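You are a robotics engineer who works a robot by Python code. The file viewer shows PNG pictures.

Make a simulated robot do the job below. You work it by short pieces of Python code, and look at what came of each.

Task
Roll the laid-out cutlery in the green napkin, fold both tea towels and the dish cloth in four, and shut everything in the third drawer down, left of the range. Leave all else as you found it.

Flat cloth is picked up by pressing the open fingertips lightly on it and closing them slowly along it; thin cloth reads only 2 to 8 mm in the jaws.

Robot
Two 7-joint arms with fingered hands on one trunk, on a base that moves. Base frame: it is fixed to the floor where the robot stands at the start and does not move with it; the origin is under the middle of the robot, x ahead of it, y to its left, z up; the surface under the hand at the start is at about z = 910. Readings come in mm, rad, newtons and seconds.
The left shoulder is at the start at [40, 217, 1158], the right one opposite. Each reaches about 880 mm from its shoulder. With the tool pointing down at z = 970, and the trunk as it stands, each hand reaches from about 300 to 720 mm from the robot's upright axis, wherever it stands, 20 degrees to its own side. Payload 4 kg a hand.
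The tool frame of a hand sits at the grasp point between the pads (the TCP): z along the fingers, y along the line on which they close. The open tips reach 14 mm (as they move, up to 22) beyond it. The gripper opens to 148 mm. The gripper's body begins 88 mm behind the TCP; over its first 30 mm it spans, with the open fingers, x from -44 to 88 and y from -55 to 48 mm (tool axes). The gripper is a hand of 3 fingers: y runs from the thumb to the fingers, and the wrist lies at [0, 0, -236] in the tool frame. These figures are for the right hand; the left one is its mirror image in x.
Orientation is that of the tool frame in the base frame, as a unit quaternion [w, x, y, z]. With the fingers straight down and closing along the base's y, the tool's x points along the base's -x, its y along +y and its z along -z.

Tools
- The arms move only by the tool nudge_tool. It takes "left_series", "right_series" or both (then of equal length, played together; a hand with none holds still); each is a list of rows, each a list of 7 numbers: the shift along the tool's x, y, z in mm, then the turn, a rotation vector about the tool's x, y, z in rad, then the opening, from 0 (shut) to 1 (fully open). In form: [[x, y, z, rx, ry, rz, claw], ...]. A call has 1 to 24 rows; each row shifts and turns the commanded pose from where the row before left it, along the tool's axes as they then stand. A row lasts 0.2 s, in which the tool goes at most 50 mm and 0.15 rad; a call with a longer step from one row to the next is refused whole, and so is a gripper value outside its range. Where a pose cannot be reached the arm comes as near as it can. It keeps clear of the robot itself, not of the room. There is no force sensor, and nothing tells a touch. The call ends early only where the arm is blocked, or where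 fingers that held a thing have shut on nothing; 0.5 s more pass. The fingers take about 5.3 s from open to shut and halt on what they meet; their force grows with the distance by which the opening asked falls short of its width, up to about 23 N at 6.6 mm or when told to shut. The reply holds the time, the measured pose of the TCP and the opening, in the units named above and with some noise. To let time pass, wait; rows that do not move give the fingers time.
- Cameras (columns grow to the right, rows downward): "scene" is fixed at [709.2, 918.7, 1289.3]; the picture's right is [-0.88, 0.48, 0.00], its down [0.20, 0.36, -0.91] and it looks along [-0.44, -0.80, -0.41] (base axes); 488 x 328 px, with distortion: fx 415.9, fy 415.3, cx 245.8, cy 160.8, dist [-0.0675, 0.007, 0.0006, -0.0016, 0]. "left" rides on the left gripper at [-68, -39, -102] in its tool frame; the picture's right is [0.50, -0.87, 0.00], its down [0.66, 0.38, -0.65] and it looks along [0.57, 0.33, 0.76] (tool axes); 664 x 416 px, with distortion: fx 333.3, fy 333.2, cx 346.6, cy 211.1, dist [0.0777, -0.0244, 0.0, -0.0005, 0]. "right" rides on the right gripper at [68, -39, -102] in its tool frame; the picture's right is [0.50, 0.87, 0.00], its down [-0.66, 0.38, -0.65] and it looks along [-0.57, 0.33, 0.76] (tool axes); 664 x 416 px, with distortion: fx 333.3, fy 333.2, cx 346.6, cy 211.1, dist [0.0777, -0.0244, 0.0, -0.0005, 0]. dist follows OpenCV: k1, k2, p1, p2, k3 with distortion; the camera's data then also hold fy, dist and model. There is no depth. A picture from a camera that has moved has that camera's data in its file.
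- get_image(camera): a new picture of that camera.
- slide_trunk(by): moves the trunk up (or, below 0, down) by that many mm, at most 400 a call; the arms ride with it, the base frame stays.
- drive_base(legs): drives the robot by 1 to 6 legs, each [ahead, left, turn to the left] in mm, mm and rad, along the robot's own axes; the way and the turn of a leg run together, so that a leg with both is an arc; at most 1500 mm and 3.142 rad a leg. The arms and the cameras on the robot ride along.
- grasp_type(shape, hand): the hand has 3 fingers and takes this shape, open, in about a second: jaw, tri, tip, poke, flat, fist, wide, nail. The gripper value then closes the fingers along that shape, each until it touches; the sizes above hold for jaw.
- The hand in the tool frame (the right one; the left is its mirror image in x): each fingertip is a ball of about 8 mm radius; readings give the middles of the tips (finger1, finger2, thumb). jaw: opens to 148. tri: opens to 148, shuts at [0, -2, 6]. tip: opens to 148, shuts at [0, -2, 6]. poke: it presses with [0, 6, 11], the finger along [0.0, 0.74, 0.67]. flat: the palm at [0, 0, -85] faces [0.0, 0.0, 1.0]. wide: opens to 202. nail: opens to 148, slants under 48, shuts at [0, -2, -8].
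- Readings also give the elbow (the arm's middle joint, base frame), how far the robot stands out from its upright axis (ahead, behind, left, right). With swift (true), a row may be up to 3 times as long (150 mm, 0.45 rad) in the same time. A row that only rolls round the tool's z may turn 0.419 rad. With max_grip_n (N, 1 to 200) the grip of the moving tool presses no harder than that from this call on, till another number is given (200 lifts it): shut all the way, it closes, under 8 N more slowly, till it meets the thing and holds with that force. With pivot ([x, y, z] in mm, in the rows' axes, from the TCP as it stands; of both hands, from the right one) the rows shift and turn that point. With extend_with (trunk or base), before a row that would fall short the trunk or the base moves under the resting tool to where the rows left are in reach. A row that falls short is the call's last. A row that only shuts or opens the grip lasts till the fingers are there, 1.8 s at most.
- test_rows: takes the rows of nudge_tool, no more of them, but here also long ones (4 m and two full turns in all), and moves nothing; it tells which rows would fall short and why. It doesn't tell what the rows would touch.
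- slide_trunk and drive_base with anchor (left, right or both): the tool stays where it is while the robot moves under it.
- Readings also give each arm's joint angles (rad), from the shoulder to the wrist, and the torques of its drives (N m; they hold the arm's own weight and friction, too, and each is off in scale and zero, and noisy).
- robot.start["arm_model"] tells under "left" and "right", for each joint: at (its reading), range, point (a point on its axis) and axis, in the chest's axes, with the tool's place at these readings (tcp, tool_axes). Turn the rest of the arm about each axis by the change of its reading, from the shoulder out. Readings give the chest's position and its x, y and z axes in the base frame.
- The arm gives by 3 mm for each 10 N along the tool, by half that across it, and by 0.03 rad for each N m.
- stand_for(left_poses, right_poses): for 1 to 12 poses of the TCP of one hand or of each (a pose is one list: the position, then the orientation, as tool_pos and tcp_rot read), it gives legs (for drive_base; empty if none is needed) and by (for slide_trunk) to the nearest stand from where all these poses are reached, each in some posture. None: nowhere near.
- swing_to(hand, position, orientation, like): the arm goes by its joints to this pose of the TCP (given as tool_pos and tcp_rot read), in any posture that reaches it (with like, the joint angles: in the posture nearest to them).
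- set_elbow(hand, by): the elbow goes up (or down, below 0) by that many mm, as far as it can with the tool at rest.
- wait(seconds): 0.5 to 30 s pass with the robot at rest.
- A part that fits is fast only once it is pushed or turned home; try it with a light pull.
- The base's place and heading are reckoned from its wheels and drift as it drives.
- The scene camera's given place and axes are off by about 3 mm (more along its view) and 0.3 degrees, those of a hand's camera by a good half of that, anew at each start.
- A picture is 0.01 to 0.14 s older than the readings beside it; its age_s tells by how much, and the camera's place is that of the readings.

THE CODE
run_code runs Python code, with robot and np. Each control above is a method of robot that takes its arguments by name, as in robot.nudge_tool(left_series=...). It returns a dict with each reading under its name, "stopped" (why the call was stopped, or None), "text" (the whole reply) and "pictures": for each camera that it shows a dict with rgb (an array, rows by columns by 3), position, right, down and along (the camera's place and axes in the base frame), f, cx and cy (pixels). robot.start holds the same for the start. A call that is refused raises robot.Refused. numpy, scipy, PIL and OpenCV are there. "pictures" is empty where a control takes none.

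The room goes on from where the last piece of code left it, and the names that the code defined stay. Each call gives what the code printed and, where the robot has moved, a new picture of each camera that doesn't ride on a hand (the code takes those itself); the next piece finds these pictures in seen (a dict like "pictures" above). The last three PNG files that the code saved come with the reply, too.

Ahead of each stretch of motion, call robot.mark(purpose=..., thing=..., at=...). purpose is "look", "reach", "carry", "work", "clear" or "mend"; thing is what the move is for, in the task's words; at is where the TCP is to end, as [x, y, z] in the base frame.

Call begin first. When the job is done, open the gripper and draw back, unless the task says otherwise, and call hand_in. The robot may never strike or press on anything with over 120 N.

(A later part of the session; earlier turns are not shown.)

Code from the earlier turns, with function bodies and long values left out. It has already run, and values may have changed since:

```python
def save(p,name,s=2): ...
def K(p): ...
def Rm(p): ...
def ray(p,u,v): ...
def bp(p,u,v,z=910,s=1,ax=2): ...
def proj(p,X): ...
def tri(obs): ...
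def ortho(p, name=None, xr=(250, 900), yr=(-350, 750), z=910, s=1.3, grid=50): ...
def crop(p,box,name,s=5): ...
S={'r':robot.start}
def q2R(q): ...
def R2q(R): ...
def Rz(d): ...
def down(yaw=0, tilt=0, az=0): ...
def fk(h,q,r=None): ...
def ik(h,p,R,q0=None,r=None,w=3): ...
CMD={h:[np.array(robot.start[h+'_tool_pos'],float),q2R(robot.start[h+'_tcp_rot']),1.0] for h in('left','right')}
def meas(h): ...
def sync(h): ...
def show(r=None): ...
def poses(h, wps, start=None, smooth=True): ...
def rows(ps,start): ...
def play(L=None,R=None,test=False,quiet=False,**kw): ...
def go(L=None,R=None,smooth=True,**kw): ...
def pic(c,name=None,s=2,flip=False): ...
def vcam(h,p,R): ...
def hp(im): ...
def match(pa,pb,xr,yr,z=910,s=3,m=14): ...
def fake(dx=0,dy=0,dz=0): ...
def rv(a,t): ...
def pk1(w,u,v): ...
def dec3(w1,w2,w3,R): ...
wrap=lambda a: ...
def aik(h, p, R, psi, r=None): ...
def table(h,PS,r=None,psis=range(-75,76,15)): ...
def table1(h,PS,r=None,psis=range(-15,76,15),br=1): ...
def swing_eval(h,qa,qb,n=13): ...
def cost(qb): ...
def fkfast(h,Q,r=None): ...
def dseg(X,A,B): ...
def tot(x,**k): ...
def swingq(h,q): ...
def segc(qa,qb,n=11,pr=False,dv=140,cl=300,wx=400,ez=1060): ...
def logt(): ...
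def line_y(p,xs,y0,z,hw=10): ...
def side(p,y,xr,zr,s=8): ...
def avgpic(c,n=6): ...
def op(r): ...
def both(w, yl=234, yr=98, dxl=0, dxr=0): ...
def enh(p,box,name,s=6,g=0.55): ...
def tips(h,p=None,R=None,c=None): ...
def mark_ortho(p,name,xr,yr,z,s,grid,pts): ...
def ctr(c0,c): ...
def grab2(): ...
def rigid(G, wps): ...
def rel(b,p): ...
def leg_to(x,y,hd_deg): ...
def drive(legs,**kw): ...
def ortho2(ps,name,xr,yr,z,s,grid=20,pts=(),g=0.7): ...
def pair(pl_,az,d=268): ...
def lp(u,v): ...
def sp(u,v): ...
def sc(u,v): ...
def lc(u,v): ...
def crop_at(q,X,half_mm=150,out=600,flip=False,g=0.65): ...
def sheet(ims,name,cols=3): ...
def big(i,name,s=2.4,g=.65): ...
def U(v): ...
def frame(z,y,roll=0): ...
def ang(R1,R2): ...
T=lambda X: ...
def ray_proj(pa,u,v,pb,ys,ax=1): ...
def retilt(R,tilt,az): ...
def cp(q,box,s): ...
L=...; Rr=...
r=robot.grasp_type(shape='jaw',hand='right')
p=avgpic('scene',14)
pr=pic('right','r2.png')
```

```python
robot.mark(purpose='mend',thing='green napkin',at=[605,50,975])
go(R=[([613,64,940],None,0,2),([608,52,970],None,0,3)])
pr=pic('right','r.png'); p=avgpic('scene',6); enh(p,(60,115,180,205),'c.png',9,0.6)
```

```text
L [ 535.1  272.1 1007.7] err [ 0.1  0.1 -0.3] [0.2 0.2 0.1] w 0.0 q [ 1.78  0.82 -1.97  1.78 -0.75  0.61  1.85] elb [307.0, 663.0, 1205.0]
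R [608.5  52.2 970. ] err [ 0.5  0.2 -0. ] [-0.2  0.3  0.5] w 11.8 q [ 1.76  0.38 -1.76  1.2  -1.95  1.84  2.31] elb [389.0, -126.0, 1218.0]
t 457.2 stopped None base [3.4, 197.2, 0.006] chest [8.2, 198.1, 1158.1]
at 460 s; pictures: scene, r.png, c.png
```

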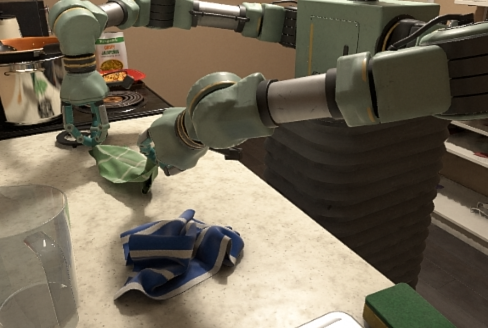

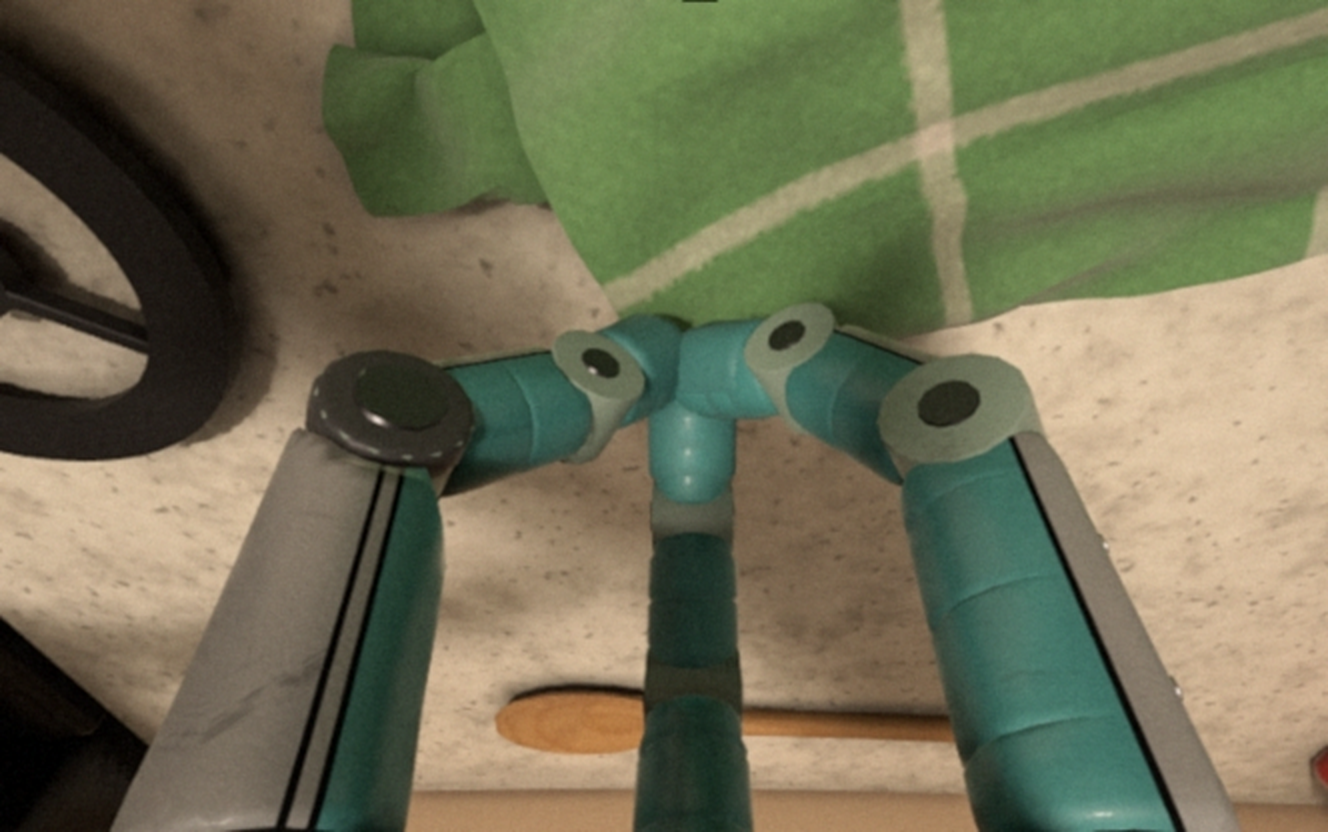

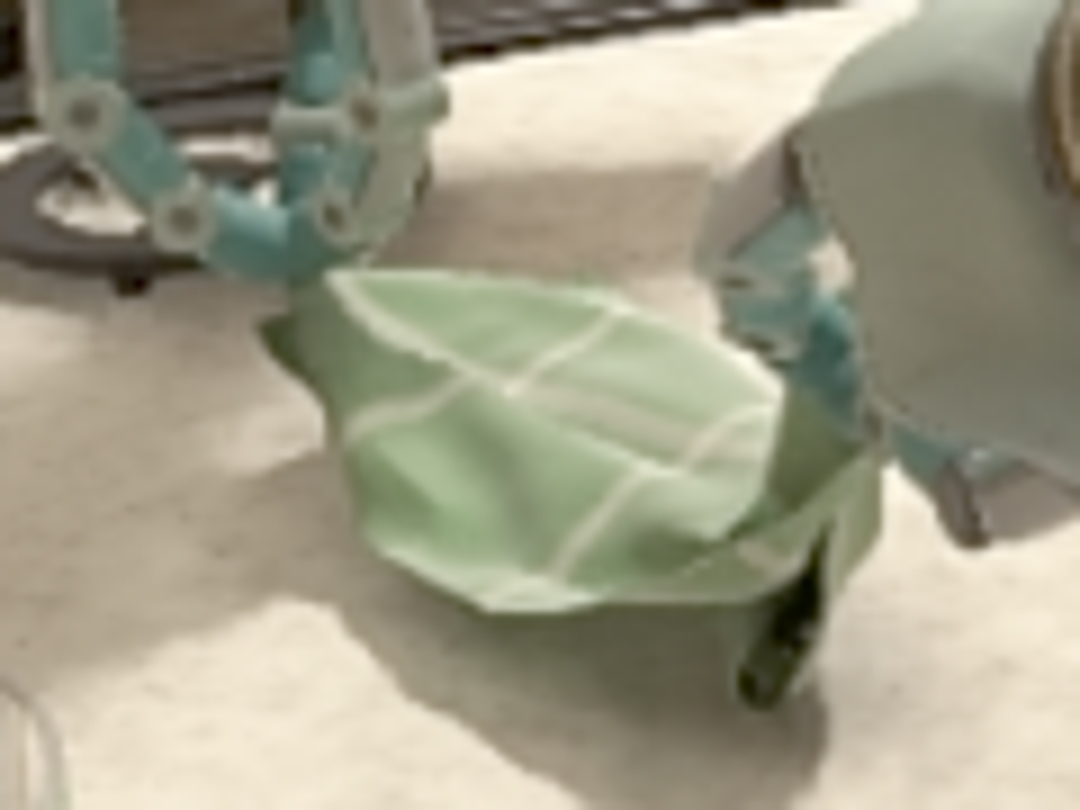

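```python
robot.mark(purpose='mend',thing='green napkin',at=[515,8,1020])
go(R=[([575,20,1005],None,0,4),([515,8,1020],None,0,5)],L=[([515,266,1025],None,0,4),([480,260,1035],None,0,5)])
pr=pic('right','r.png'); p=avgpic('scene',8); enh(p,(70,85,220,215),'c.png',8,0.6); pl=pic('left','l.png')
```

```text
L [ 480.2  259.2 1034.8] err [ 0.2 -0.8 -0.2] [0.2 0.2 0.3] w 0.0 q [ 1.94  0.86 -2.08  2.02 -0.78  0.46  2.06] elb [286.0, 675.0, 1240.0]
R [ 514.1    7.5 1020.1] err [-0.9 -0.5  0.1] [-0.2  0.1  0.5] w 9.1 q [ 1.88  0.65 -1.72  1.69 -1.95  1.92  2.49] elb [340.0, -214.0, 1249.0]
t 463.0 stopped None base [3.4, 197.2, 0.006] chest [7.2, 197.6, 1158.1]
at 464 s; pictures: scene, r.png, c.png, l.png
```

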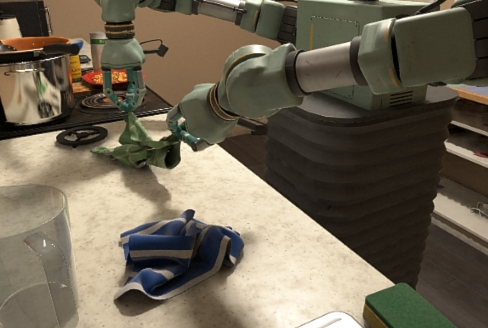

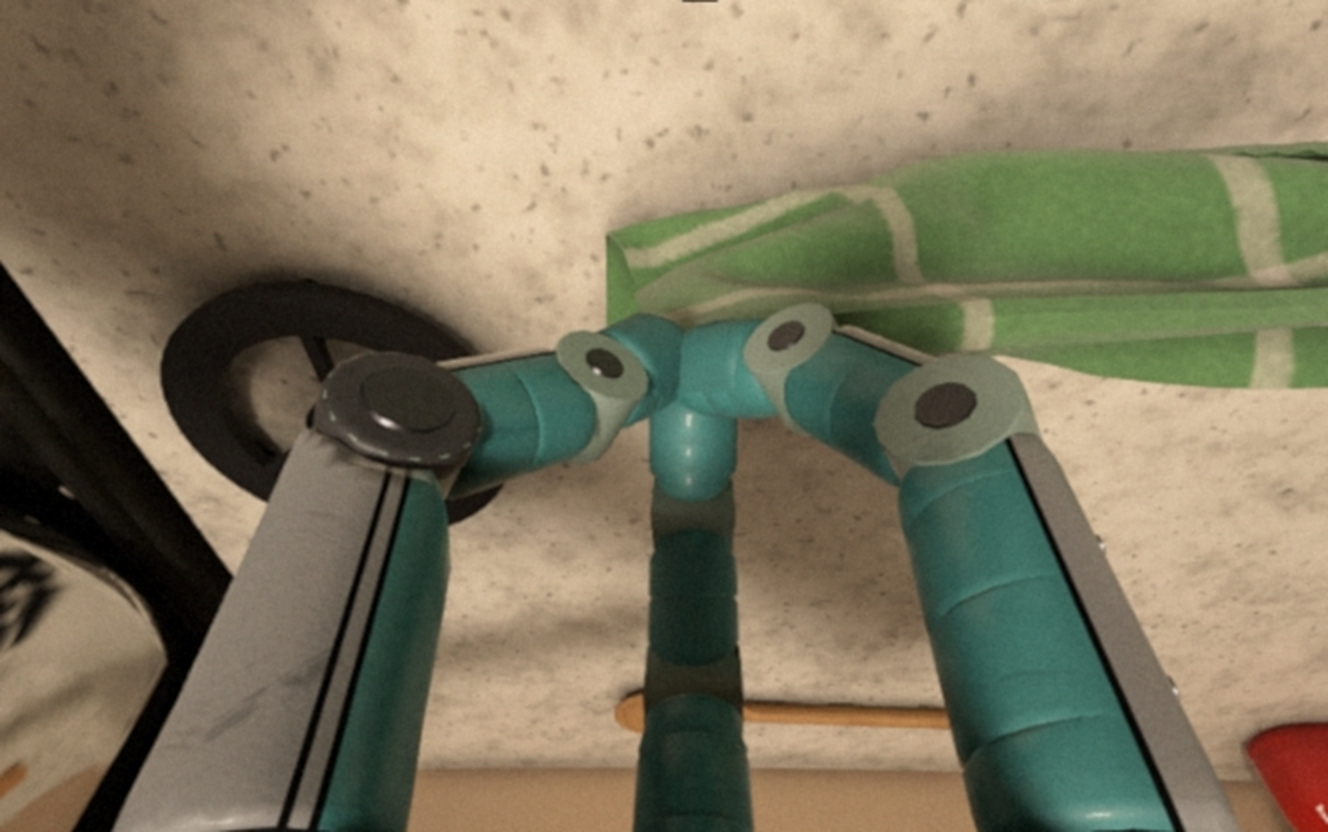

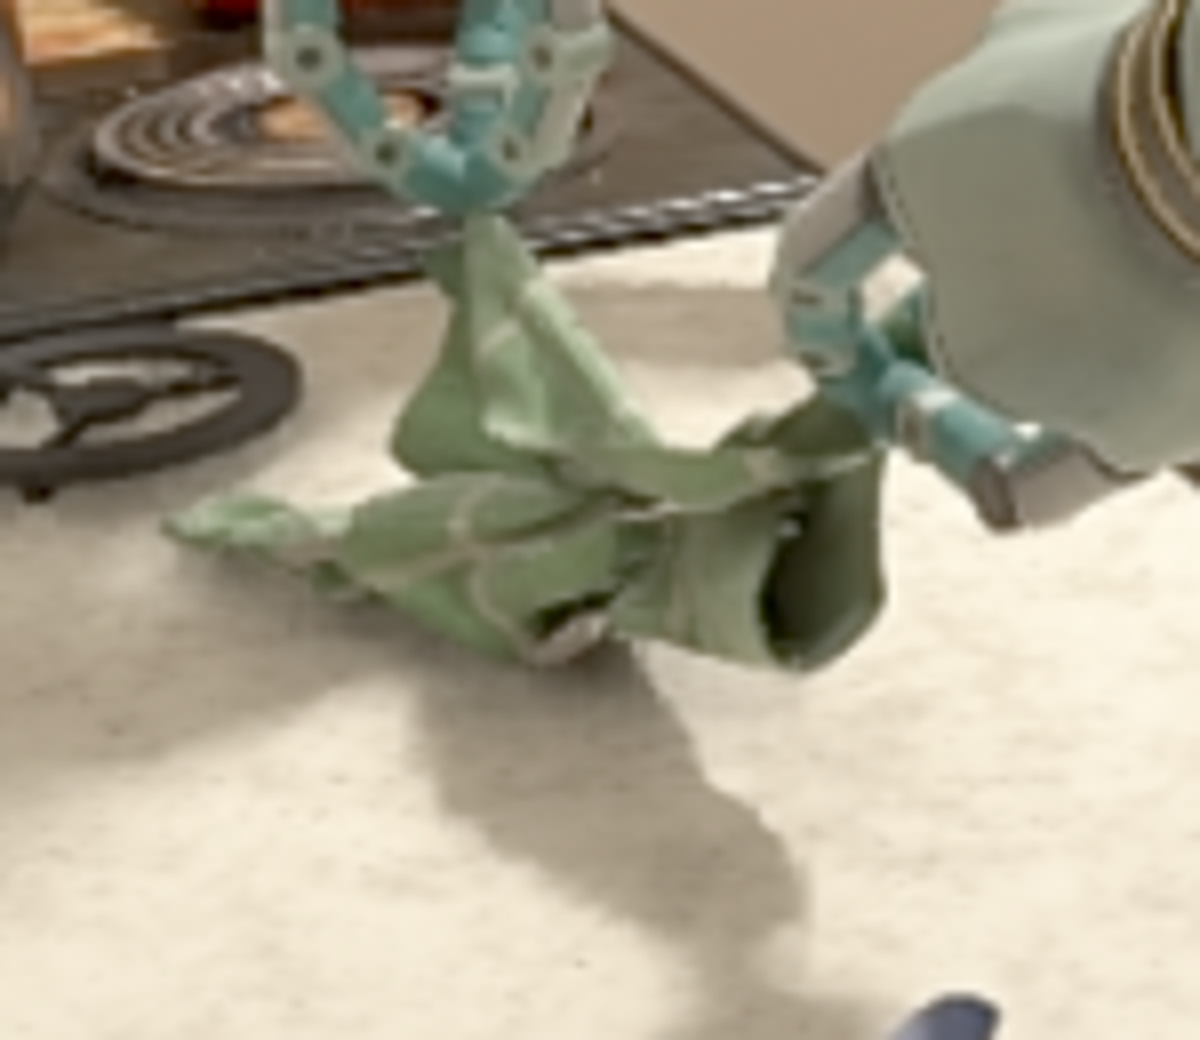

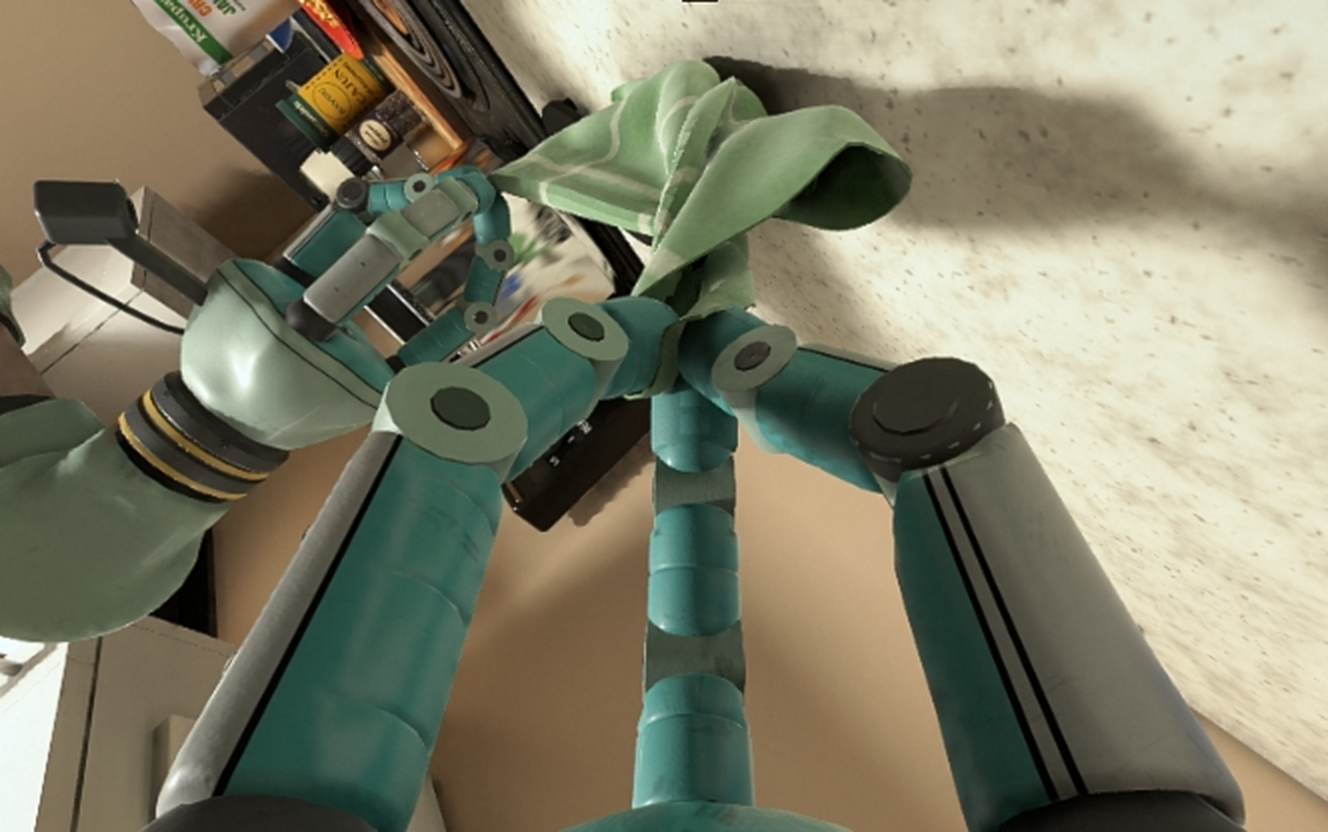

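```python
robot.mark(purpose='mend',thing='green napkin',at=[445,10,945])
go(R=[([468,8,990],None,0,3),([445,10,945],None,0,3)],L=[([490,255,1010],None,0,6)],quiet=True)
go(R=[(None,None,.22,1)],quiet=True)
robot.mark(purpose='mend',thing='green napkin',at=[590,-5,1010])
go(R=[([455,0,1000],None,.3,3),([585,-5,1010],None,.4,6)])
pr=avgpic('right',4); save(pr,'r.png',2); p=avgpic('scene',8); enh(p,(70,85,220,215),'c.png',8,0.6)
```

```text
L [ 490.1  255.7 1010.4] err [0.1 0.7 0.4] [0.2 0.2 0.1] w 0.0 q [ 1.88  0.84 -2.06  1.98 -0.78  0.44  2.02] elb [296.1, 670.0, 1223.0]
R [ 584.9   -5.2 1010.1] err [-0.1 -0.2  0.1] [0.1 0.2 0.1] w 58.8 q [ 1.86  0.54 -1.78  1.34 -1.93  1.91  2.25] elb [361.0, -180.0, 1243.0]
t 470.5 stopped None base [3.4, 197.2, 0.006] chest [8.2, 198.1, 1155.0]
at 471 s; pictures: scene, r.png, c.png
```

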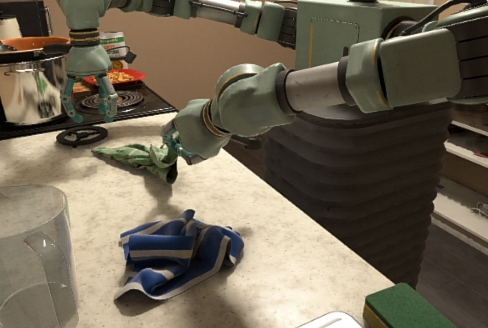

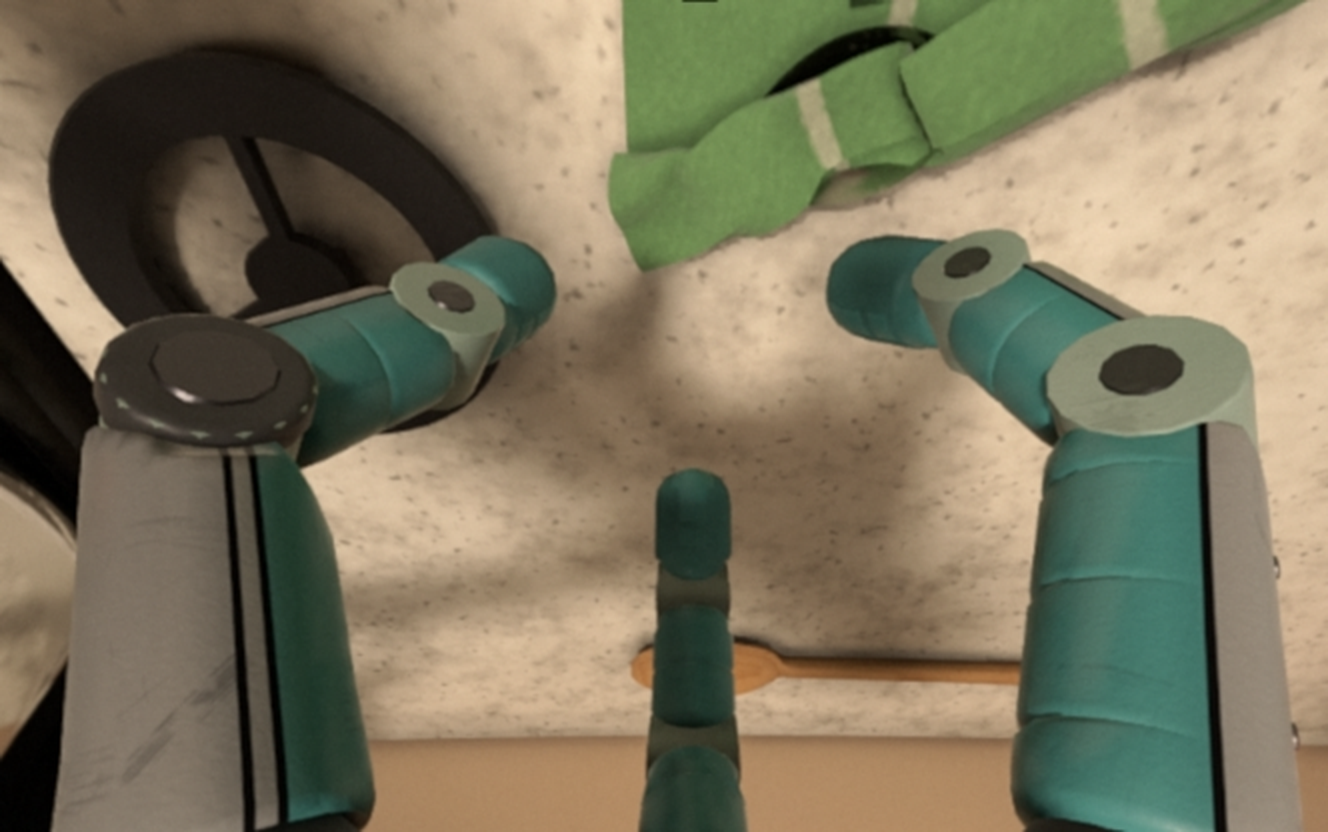

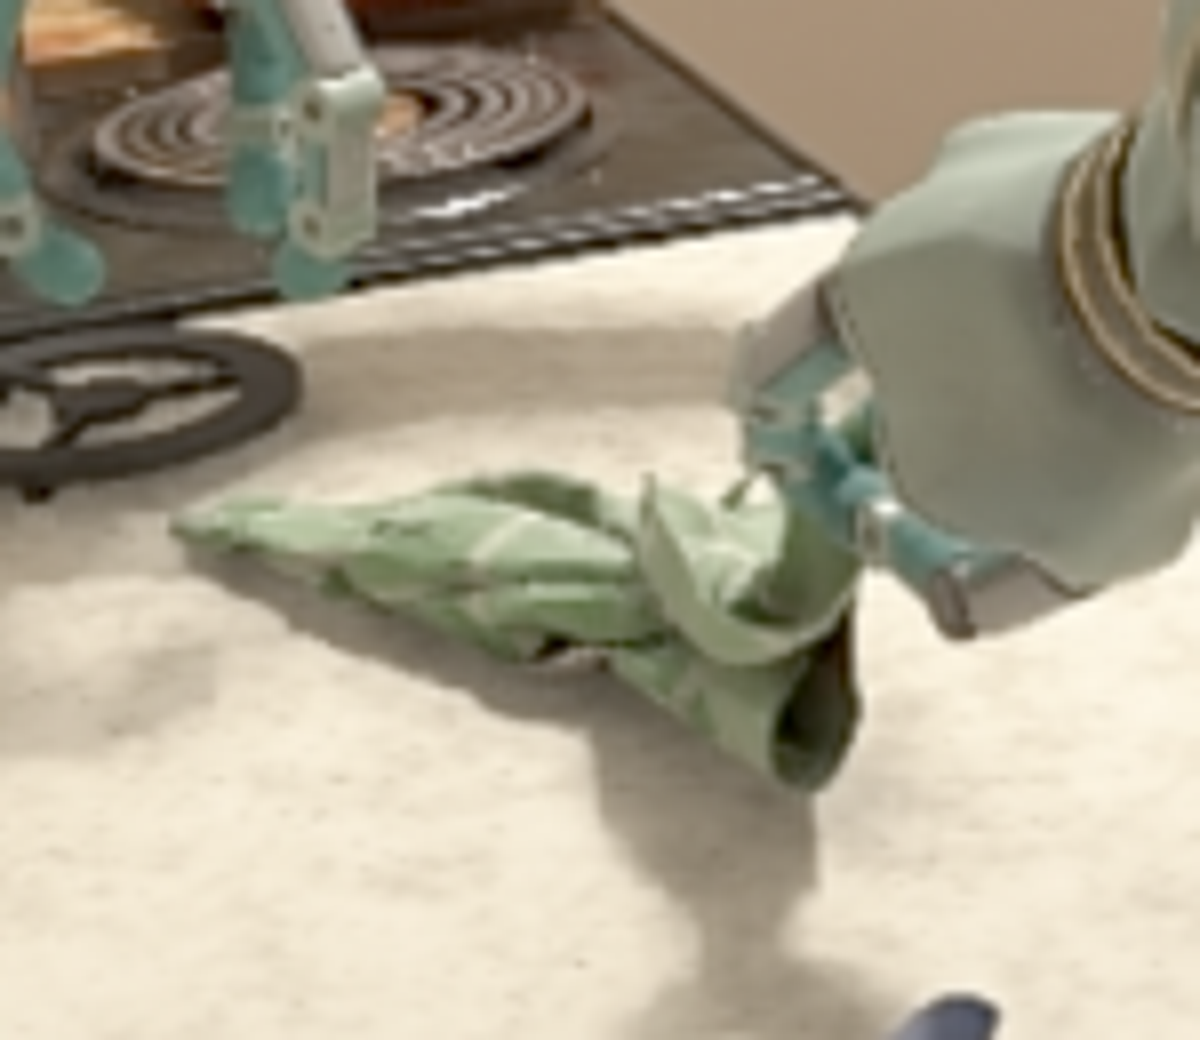

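```python
ortho2([pr],'o.png',(520,630),(-50,130),918,7,grid=10)
```

```text
at 471 s; pictures: o.png
```

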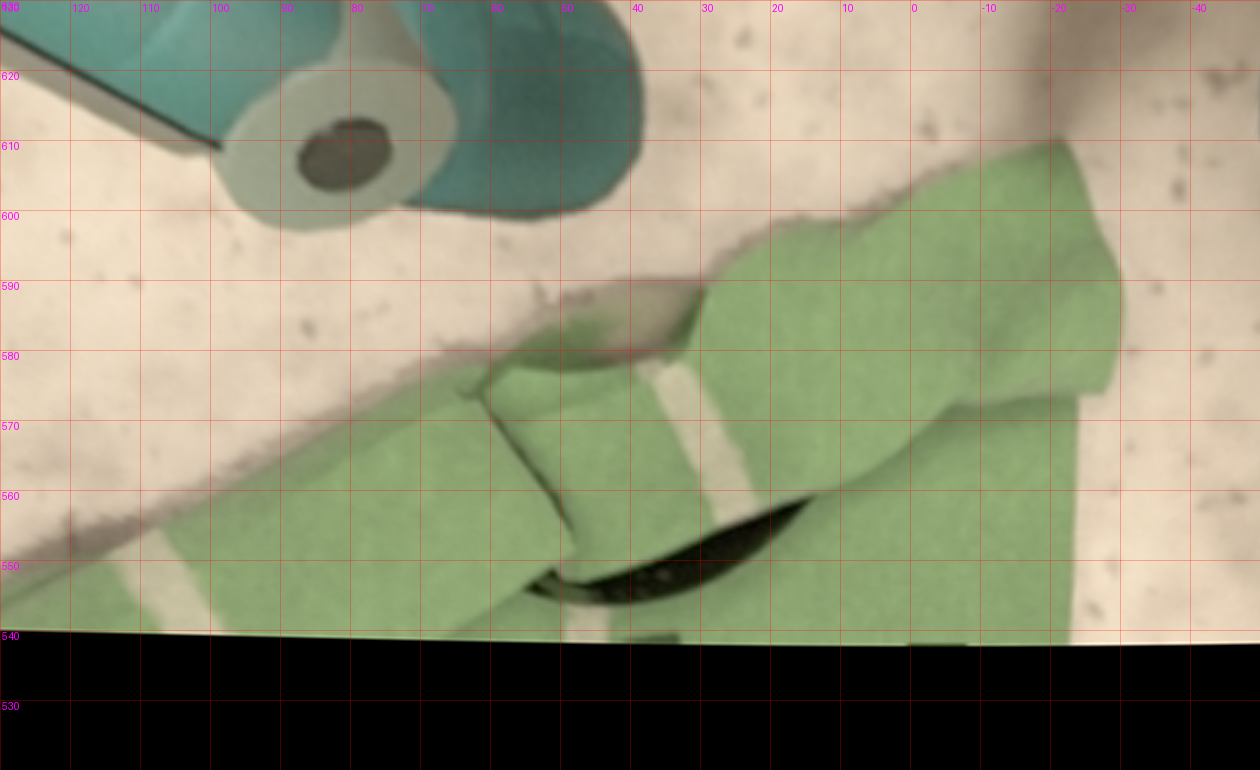

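```python
robot.mark(purpose='mend',thing='green napkin',at=[589,-10,924])
go(R=[([589,-10,965],down(20),.30,7),([589,-10,924],None,.28,4)],max_grip_n=22,quiet=True)
pr=pic('right','r.png')
go(R=[([589,-10,924],None,.06,4),([589,-10,925],None,0,2),(None,None,0,1)])
pr=pic('right','r2.png')
```

```text
L [ 490.   255.5 1010.4] err [0.  0.5 0.4] [0.2 0.2 0.1] w 0.0 q [ 1.88  0.84 -2.06  1.98 -0.78  0.44  2.02] elb [296.0, 669.0, 1222.0]
R [589.2 -10.3 925. ] err [ 0.2 -0.3  0. ] [-0.1 -0.1  0.1] w 16.3 q [ 1.73  0.55 -1.84  1.36 -1.92  1.7   1.49] elb [367.0, -184.0, 1201.0]
t 477.4 stopped None base [3.4, 197.2, 0.006] chest [7.9, 197.8, 1155.0]
at 478 s; pictures: scene, r.png, r2.png
```

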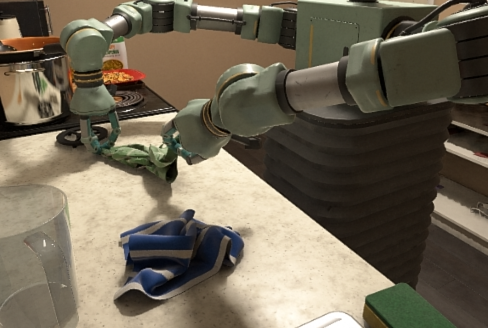

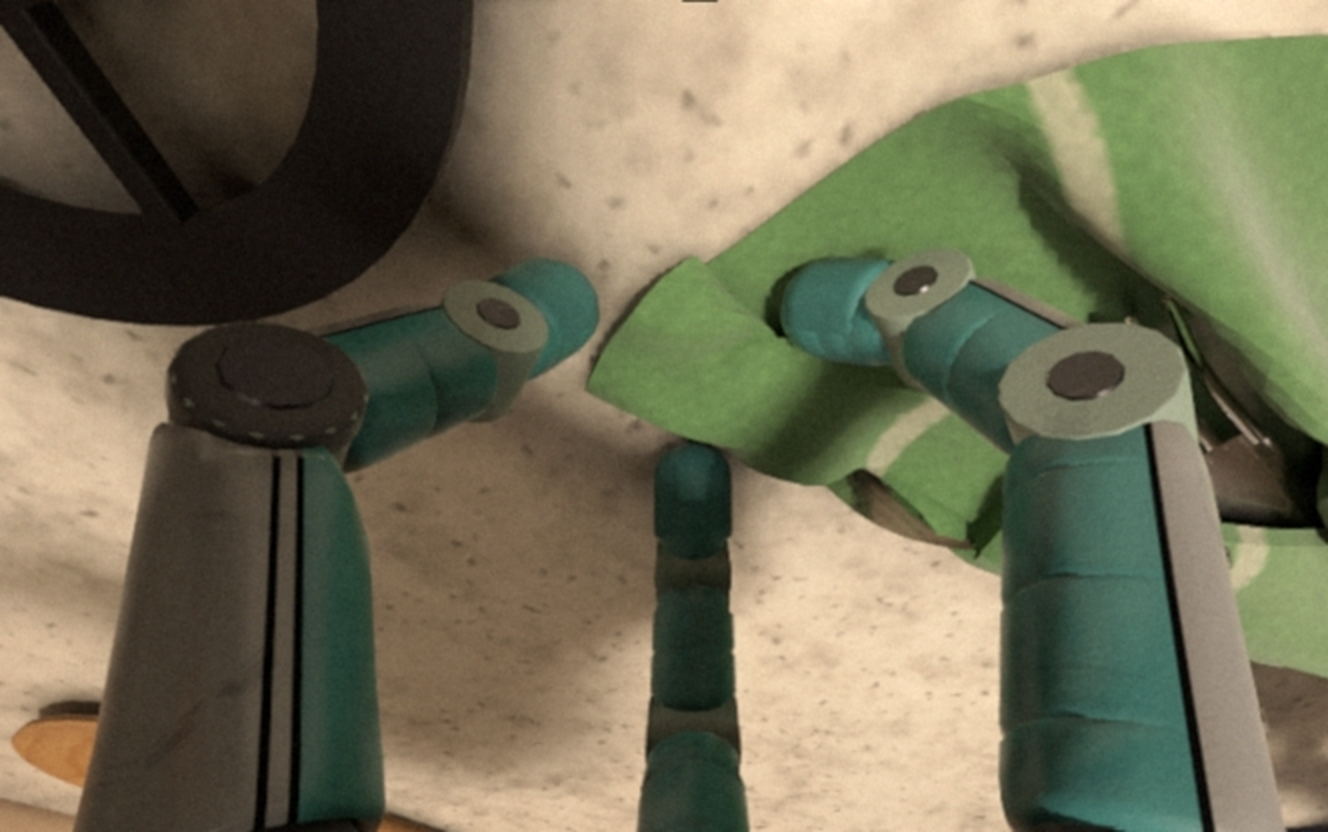

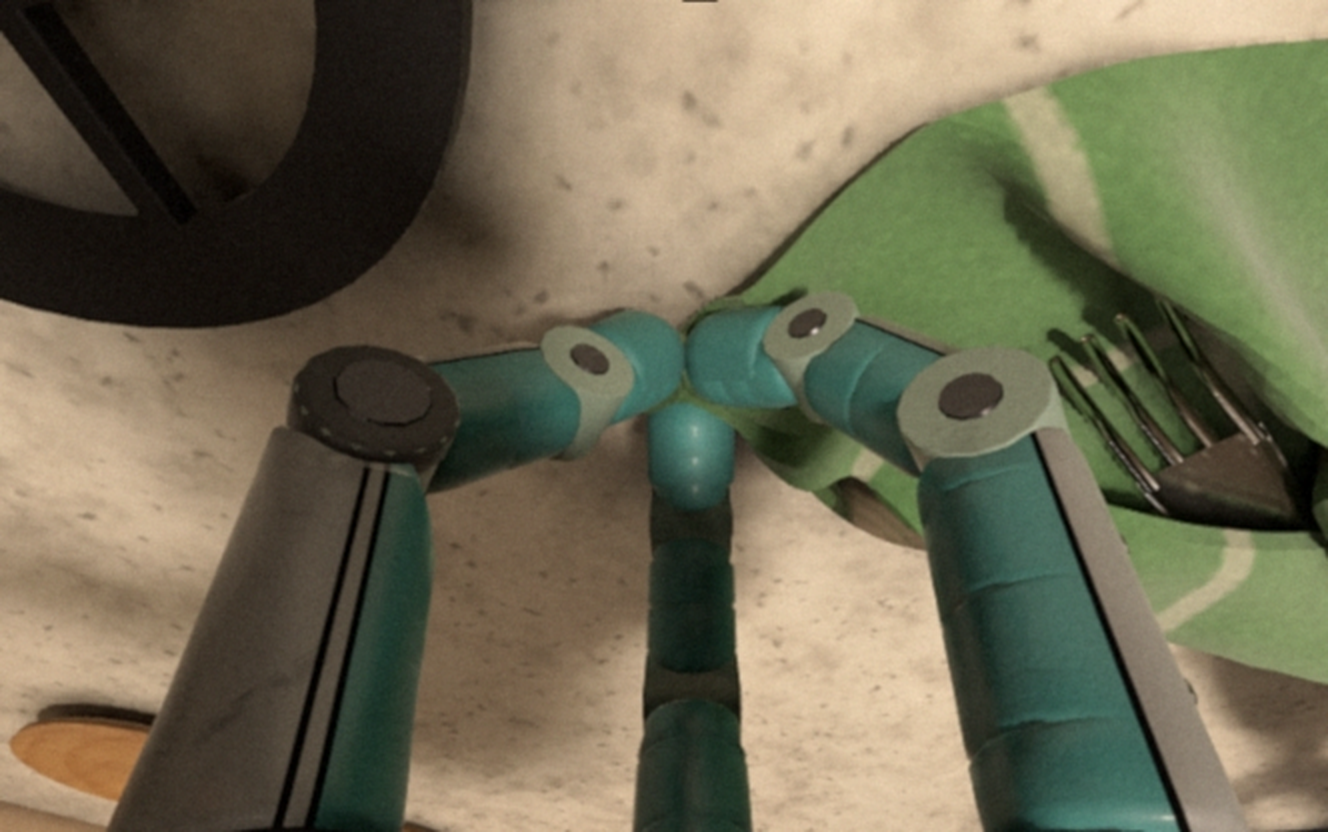

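```python
robot.mark(purpose='mend',thing='green napkin',at=[450,287,995])
go(L=[([470,270,1000],None,0,3),([450,287,995],None,0,5),(None,None,0,1)])
print(S['r']['left_joint torques'])
pr=pic('right','r.png'); p=avgpic('scene',8); enh(p,(80,115,230,215),'c.png',8,0.6); pl=avgpic('left',3); enh(pl,(200,0,500,220),'l.png',4,0.55)
```

```text
L [450.3 287.2 995.5] err [0.3 0.2 0.5] [0.2 0.2 0.3] w 0.0 q [ 1.9   0.97 -2.13  2.11 -0.83  0.41  2.02] elb [261.0, 701.0, 1215.0]
R [589.1 -10.1 925. ] err [ 0.1 -0.1  0. ] [-0.1 -0.1  0.1] w 16.3 q [ 1.73  0.55 -1.84  1.36 -1.92  1.7   1.49] elb [367.0, -184.0, 1201.0]
t 480.2 stopped None base [3.4, 197.2, 0.006] chest [7.6, 198.0, 1155.0]
[15.2, -0.93, 8.35, -0.18, 0.09, -0.13, 0.1]
at 481 s; pictures: scene, r.png, c.png, l.png
```

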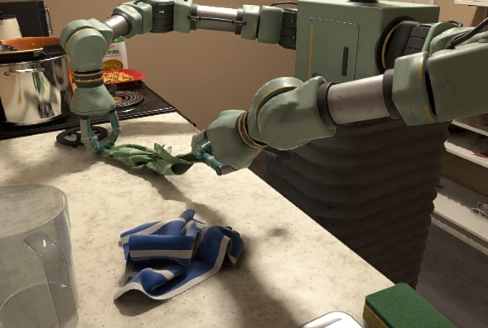

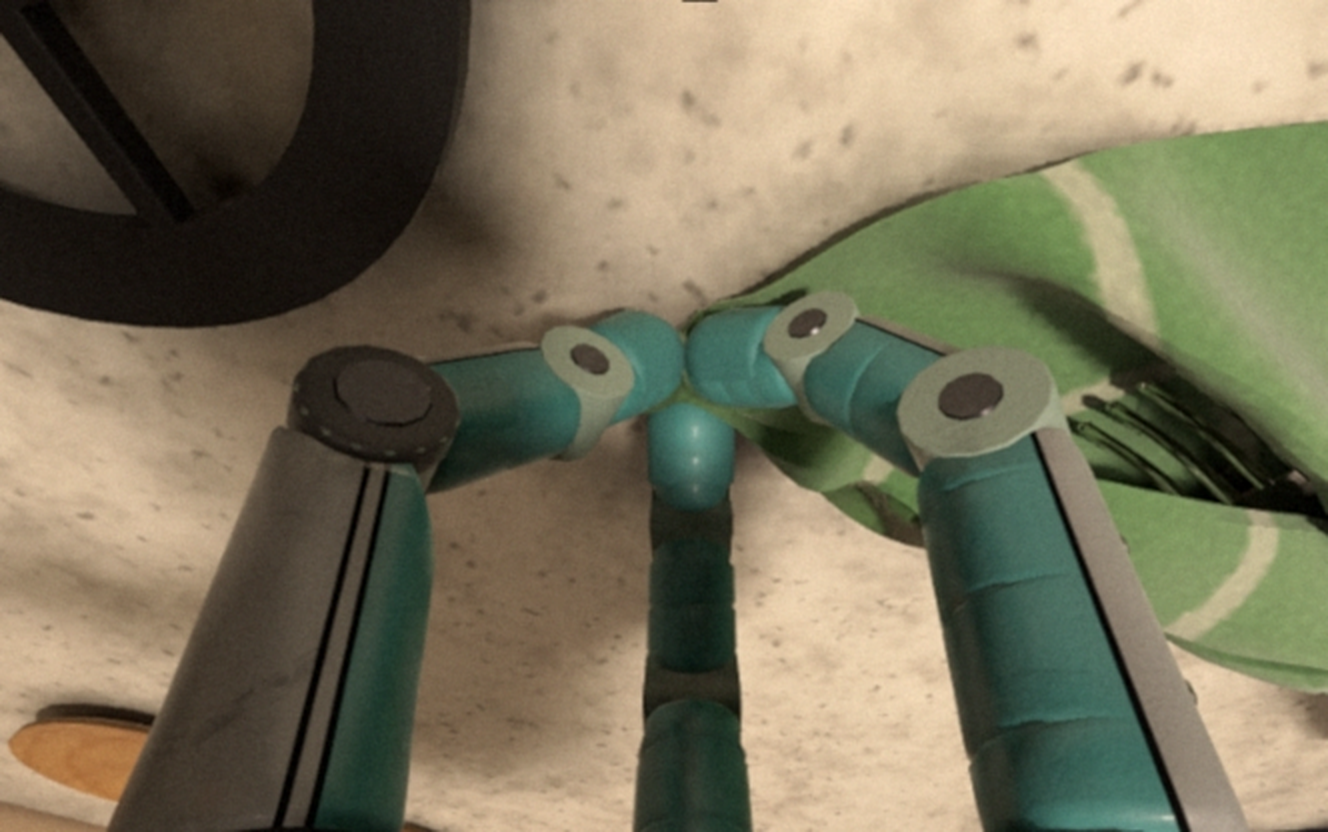

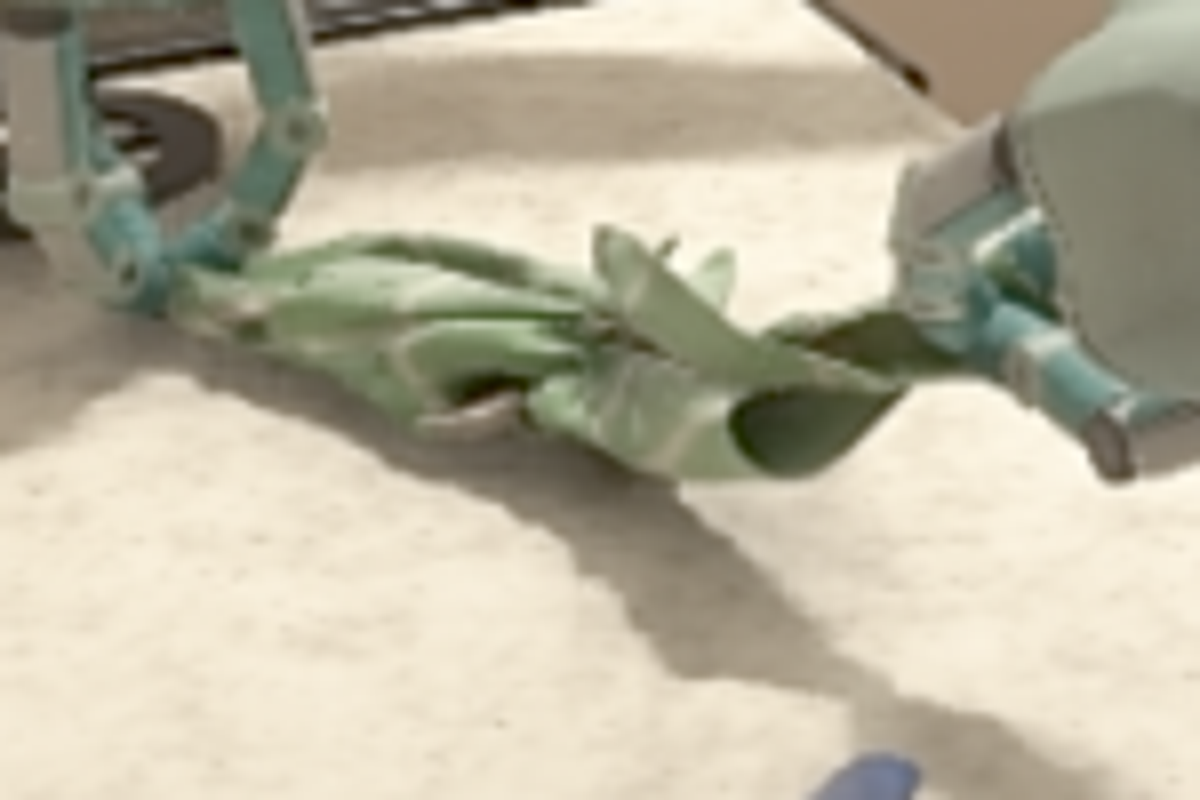

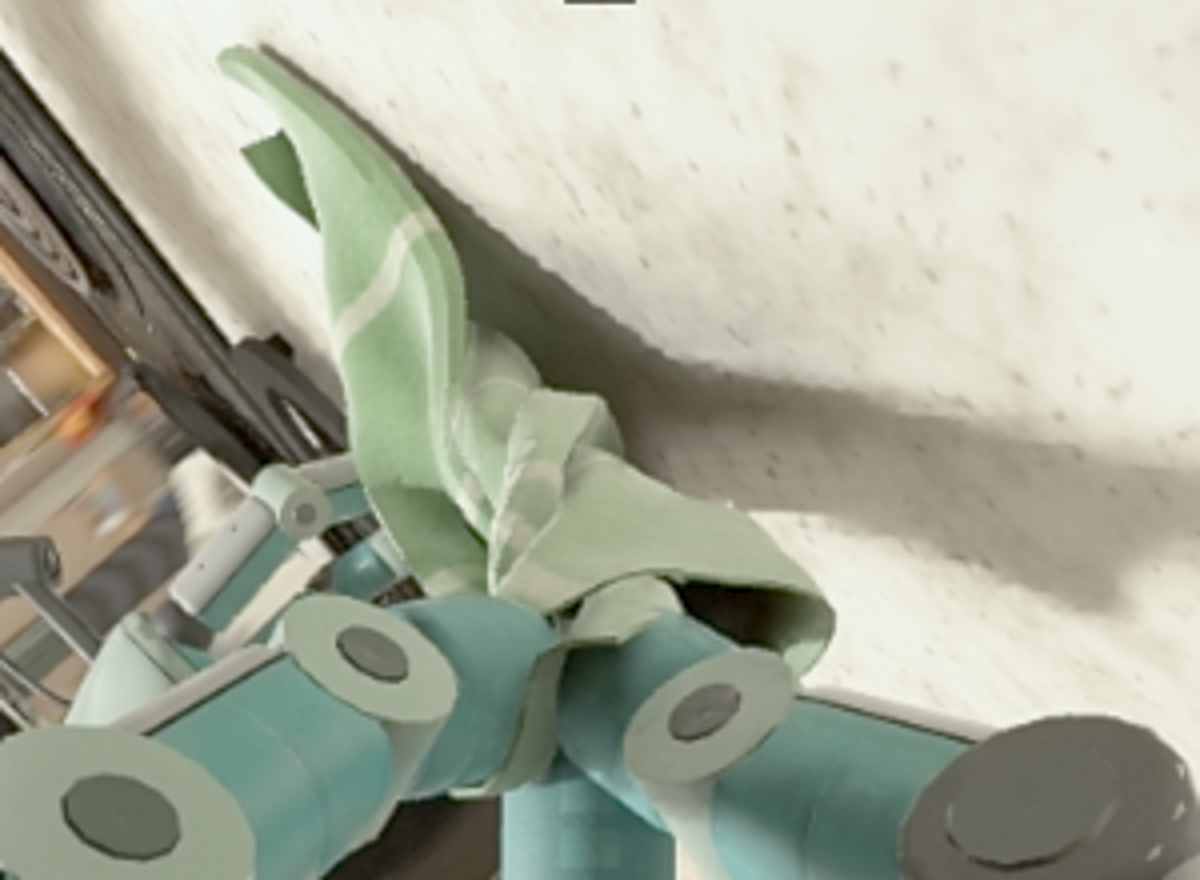

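```python
go(L=[([435,316,992],None,0,6),(None,None,0,1)])
print(S['r']['left_joint torques'],S['r']['right_joint torques'])
pr=pic('right','r.png'); p=avgpic('scene',8); enh(p,(80,115,250,215),'c.png',8,0.6); pl=avgpic('left',3); enh(pl,(200,0,500,220),'l.png',4,0.55)
```

```text
L [435.1 316.3 991.8] err [ 0.1  0.3 -0.2] [0.2 0.2 0.3] w 0.0 q [ 1.91  1.07 -2.14  2.14 -0.85  0.47  1.95] elb [233.0, 723.0, 1206.0]
R [589.   -9.8 925.1] err [0.  0.2 0.1] [-0.1 -0.1  0.1] w 16.6 q [ 1.73  0.55 -1.84  1.36 -1.92  1.7   1.49] elb [367.0, -184.0, 1201.0]
t 482.7 stopped None base [3.4, 197.2, 0.006] chest [7.5, 198.1, 1155.0]
[13.57, -0.94, 8.52, 0.19, 0.2, 0.03, 0.0] [18.44, 0.64, 5.98, -1.53, -0.65, -0.02, -0.03]
at 487 s; pictures: scene, r.png, c.png, l.png
```

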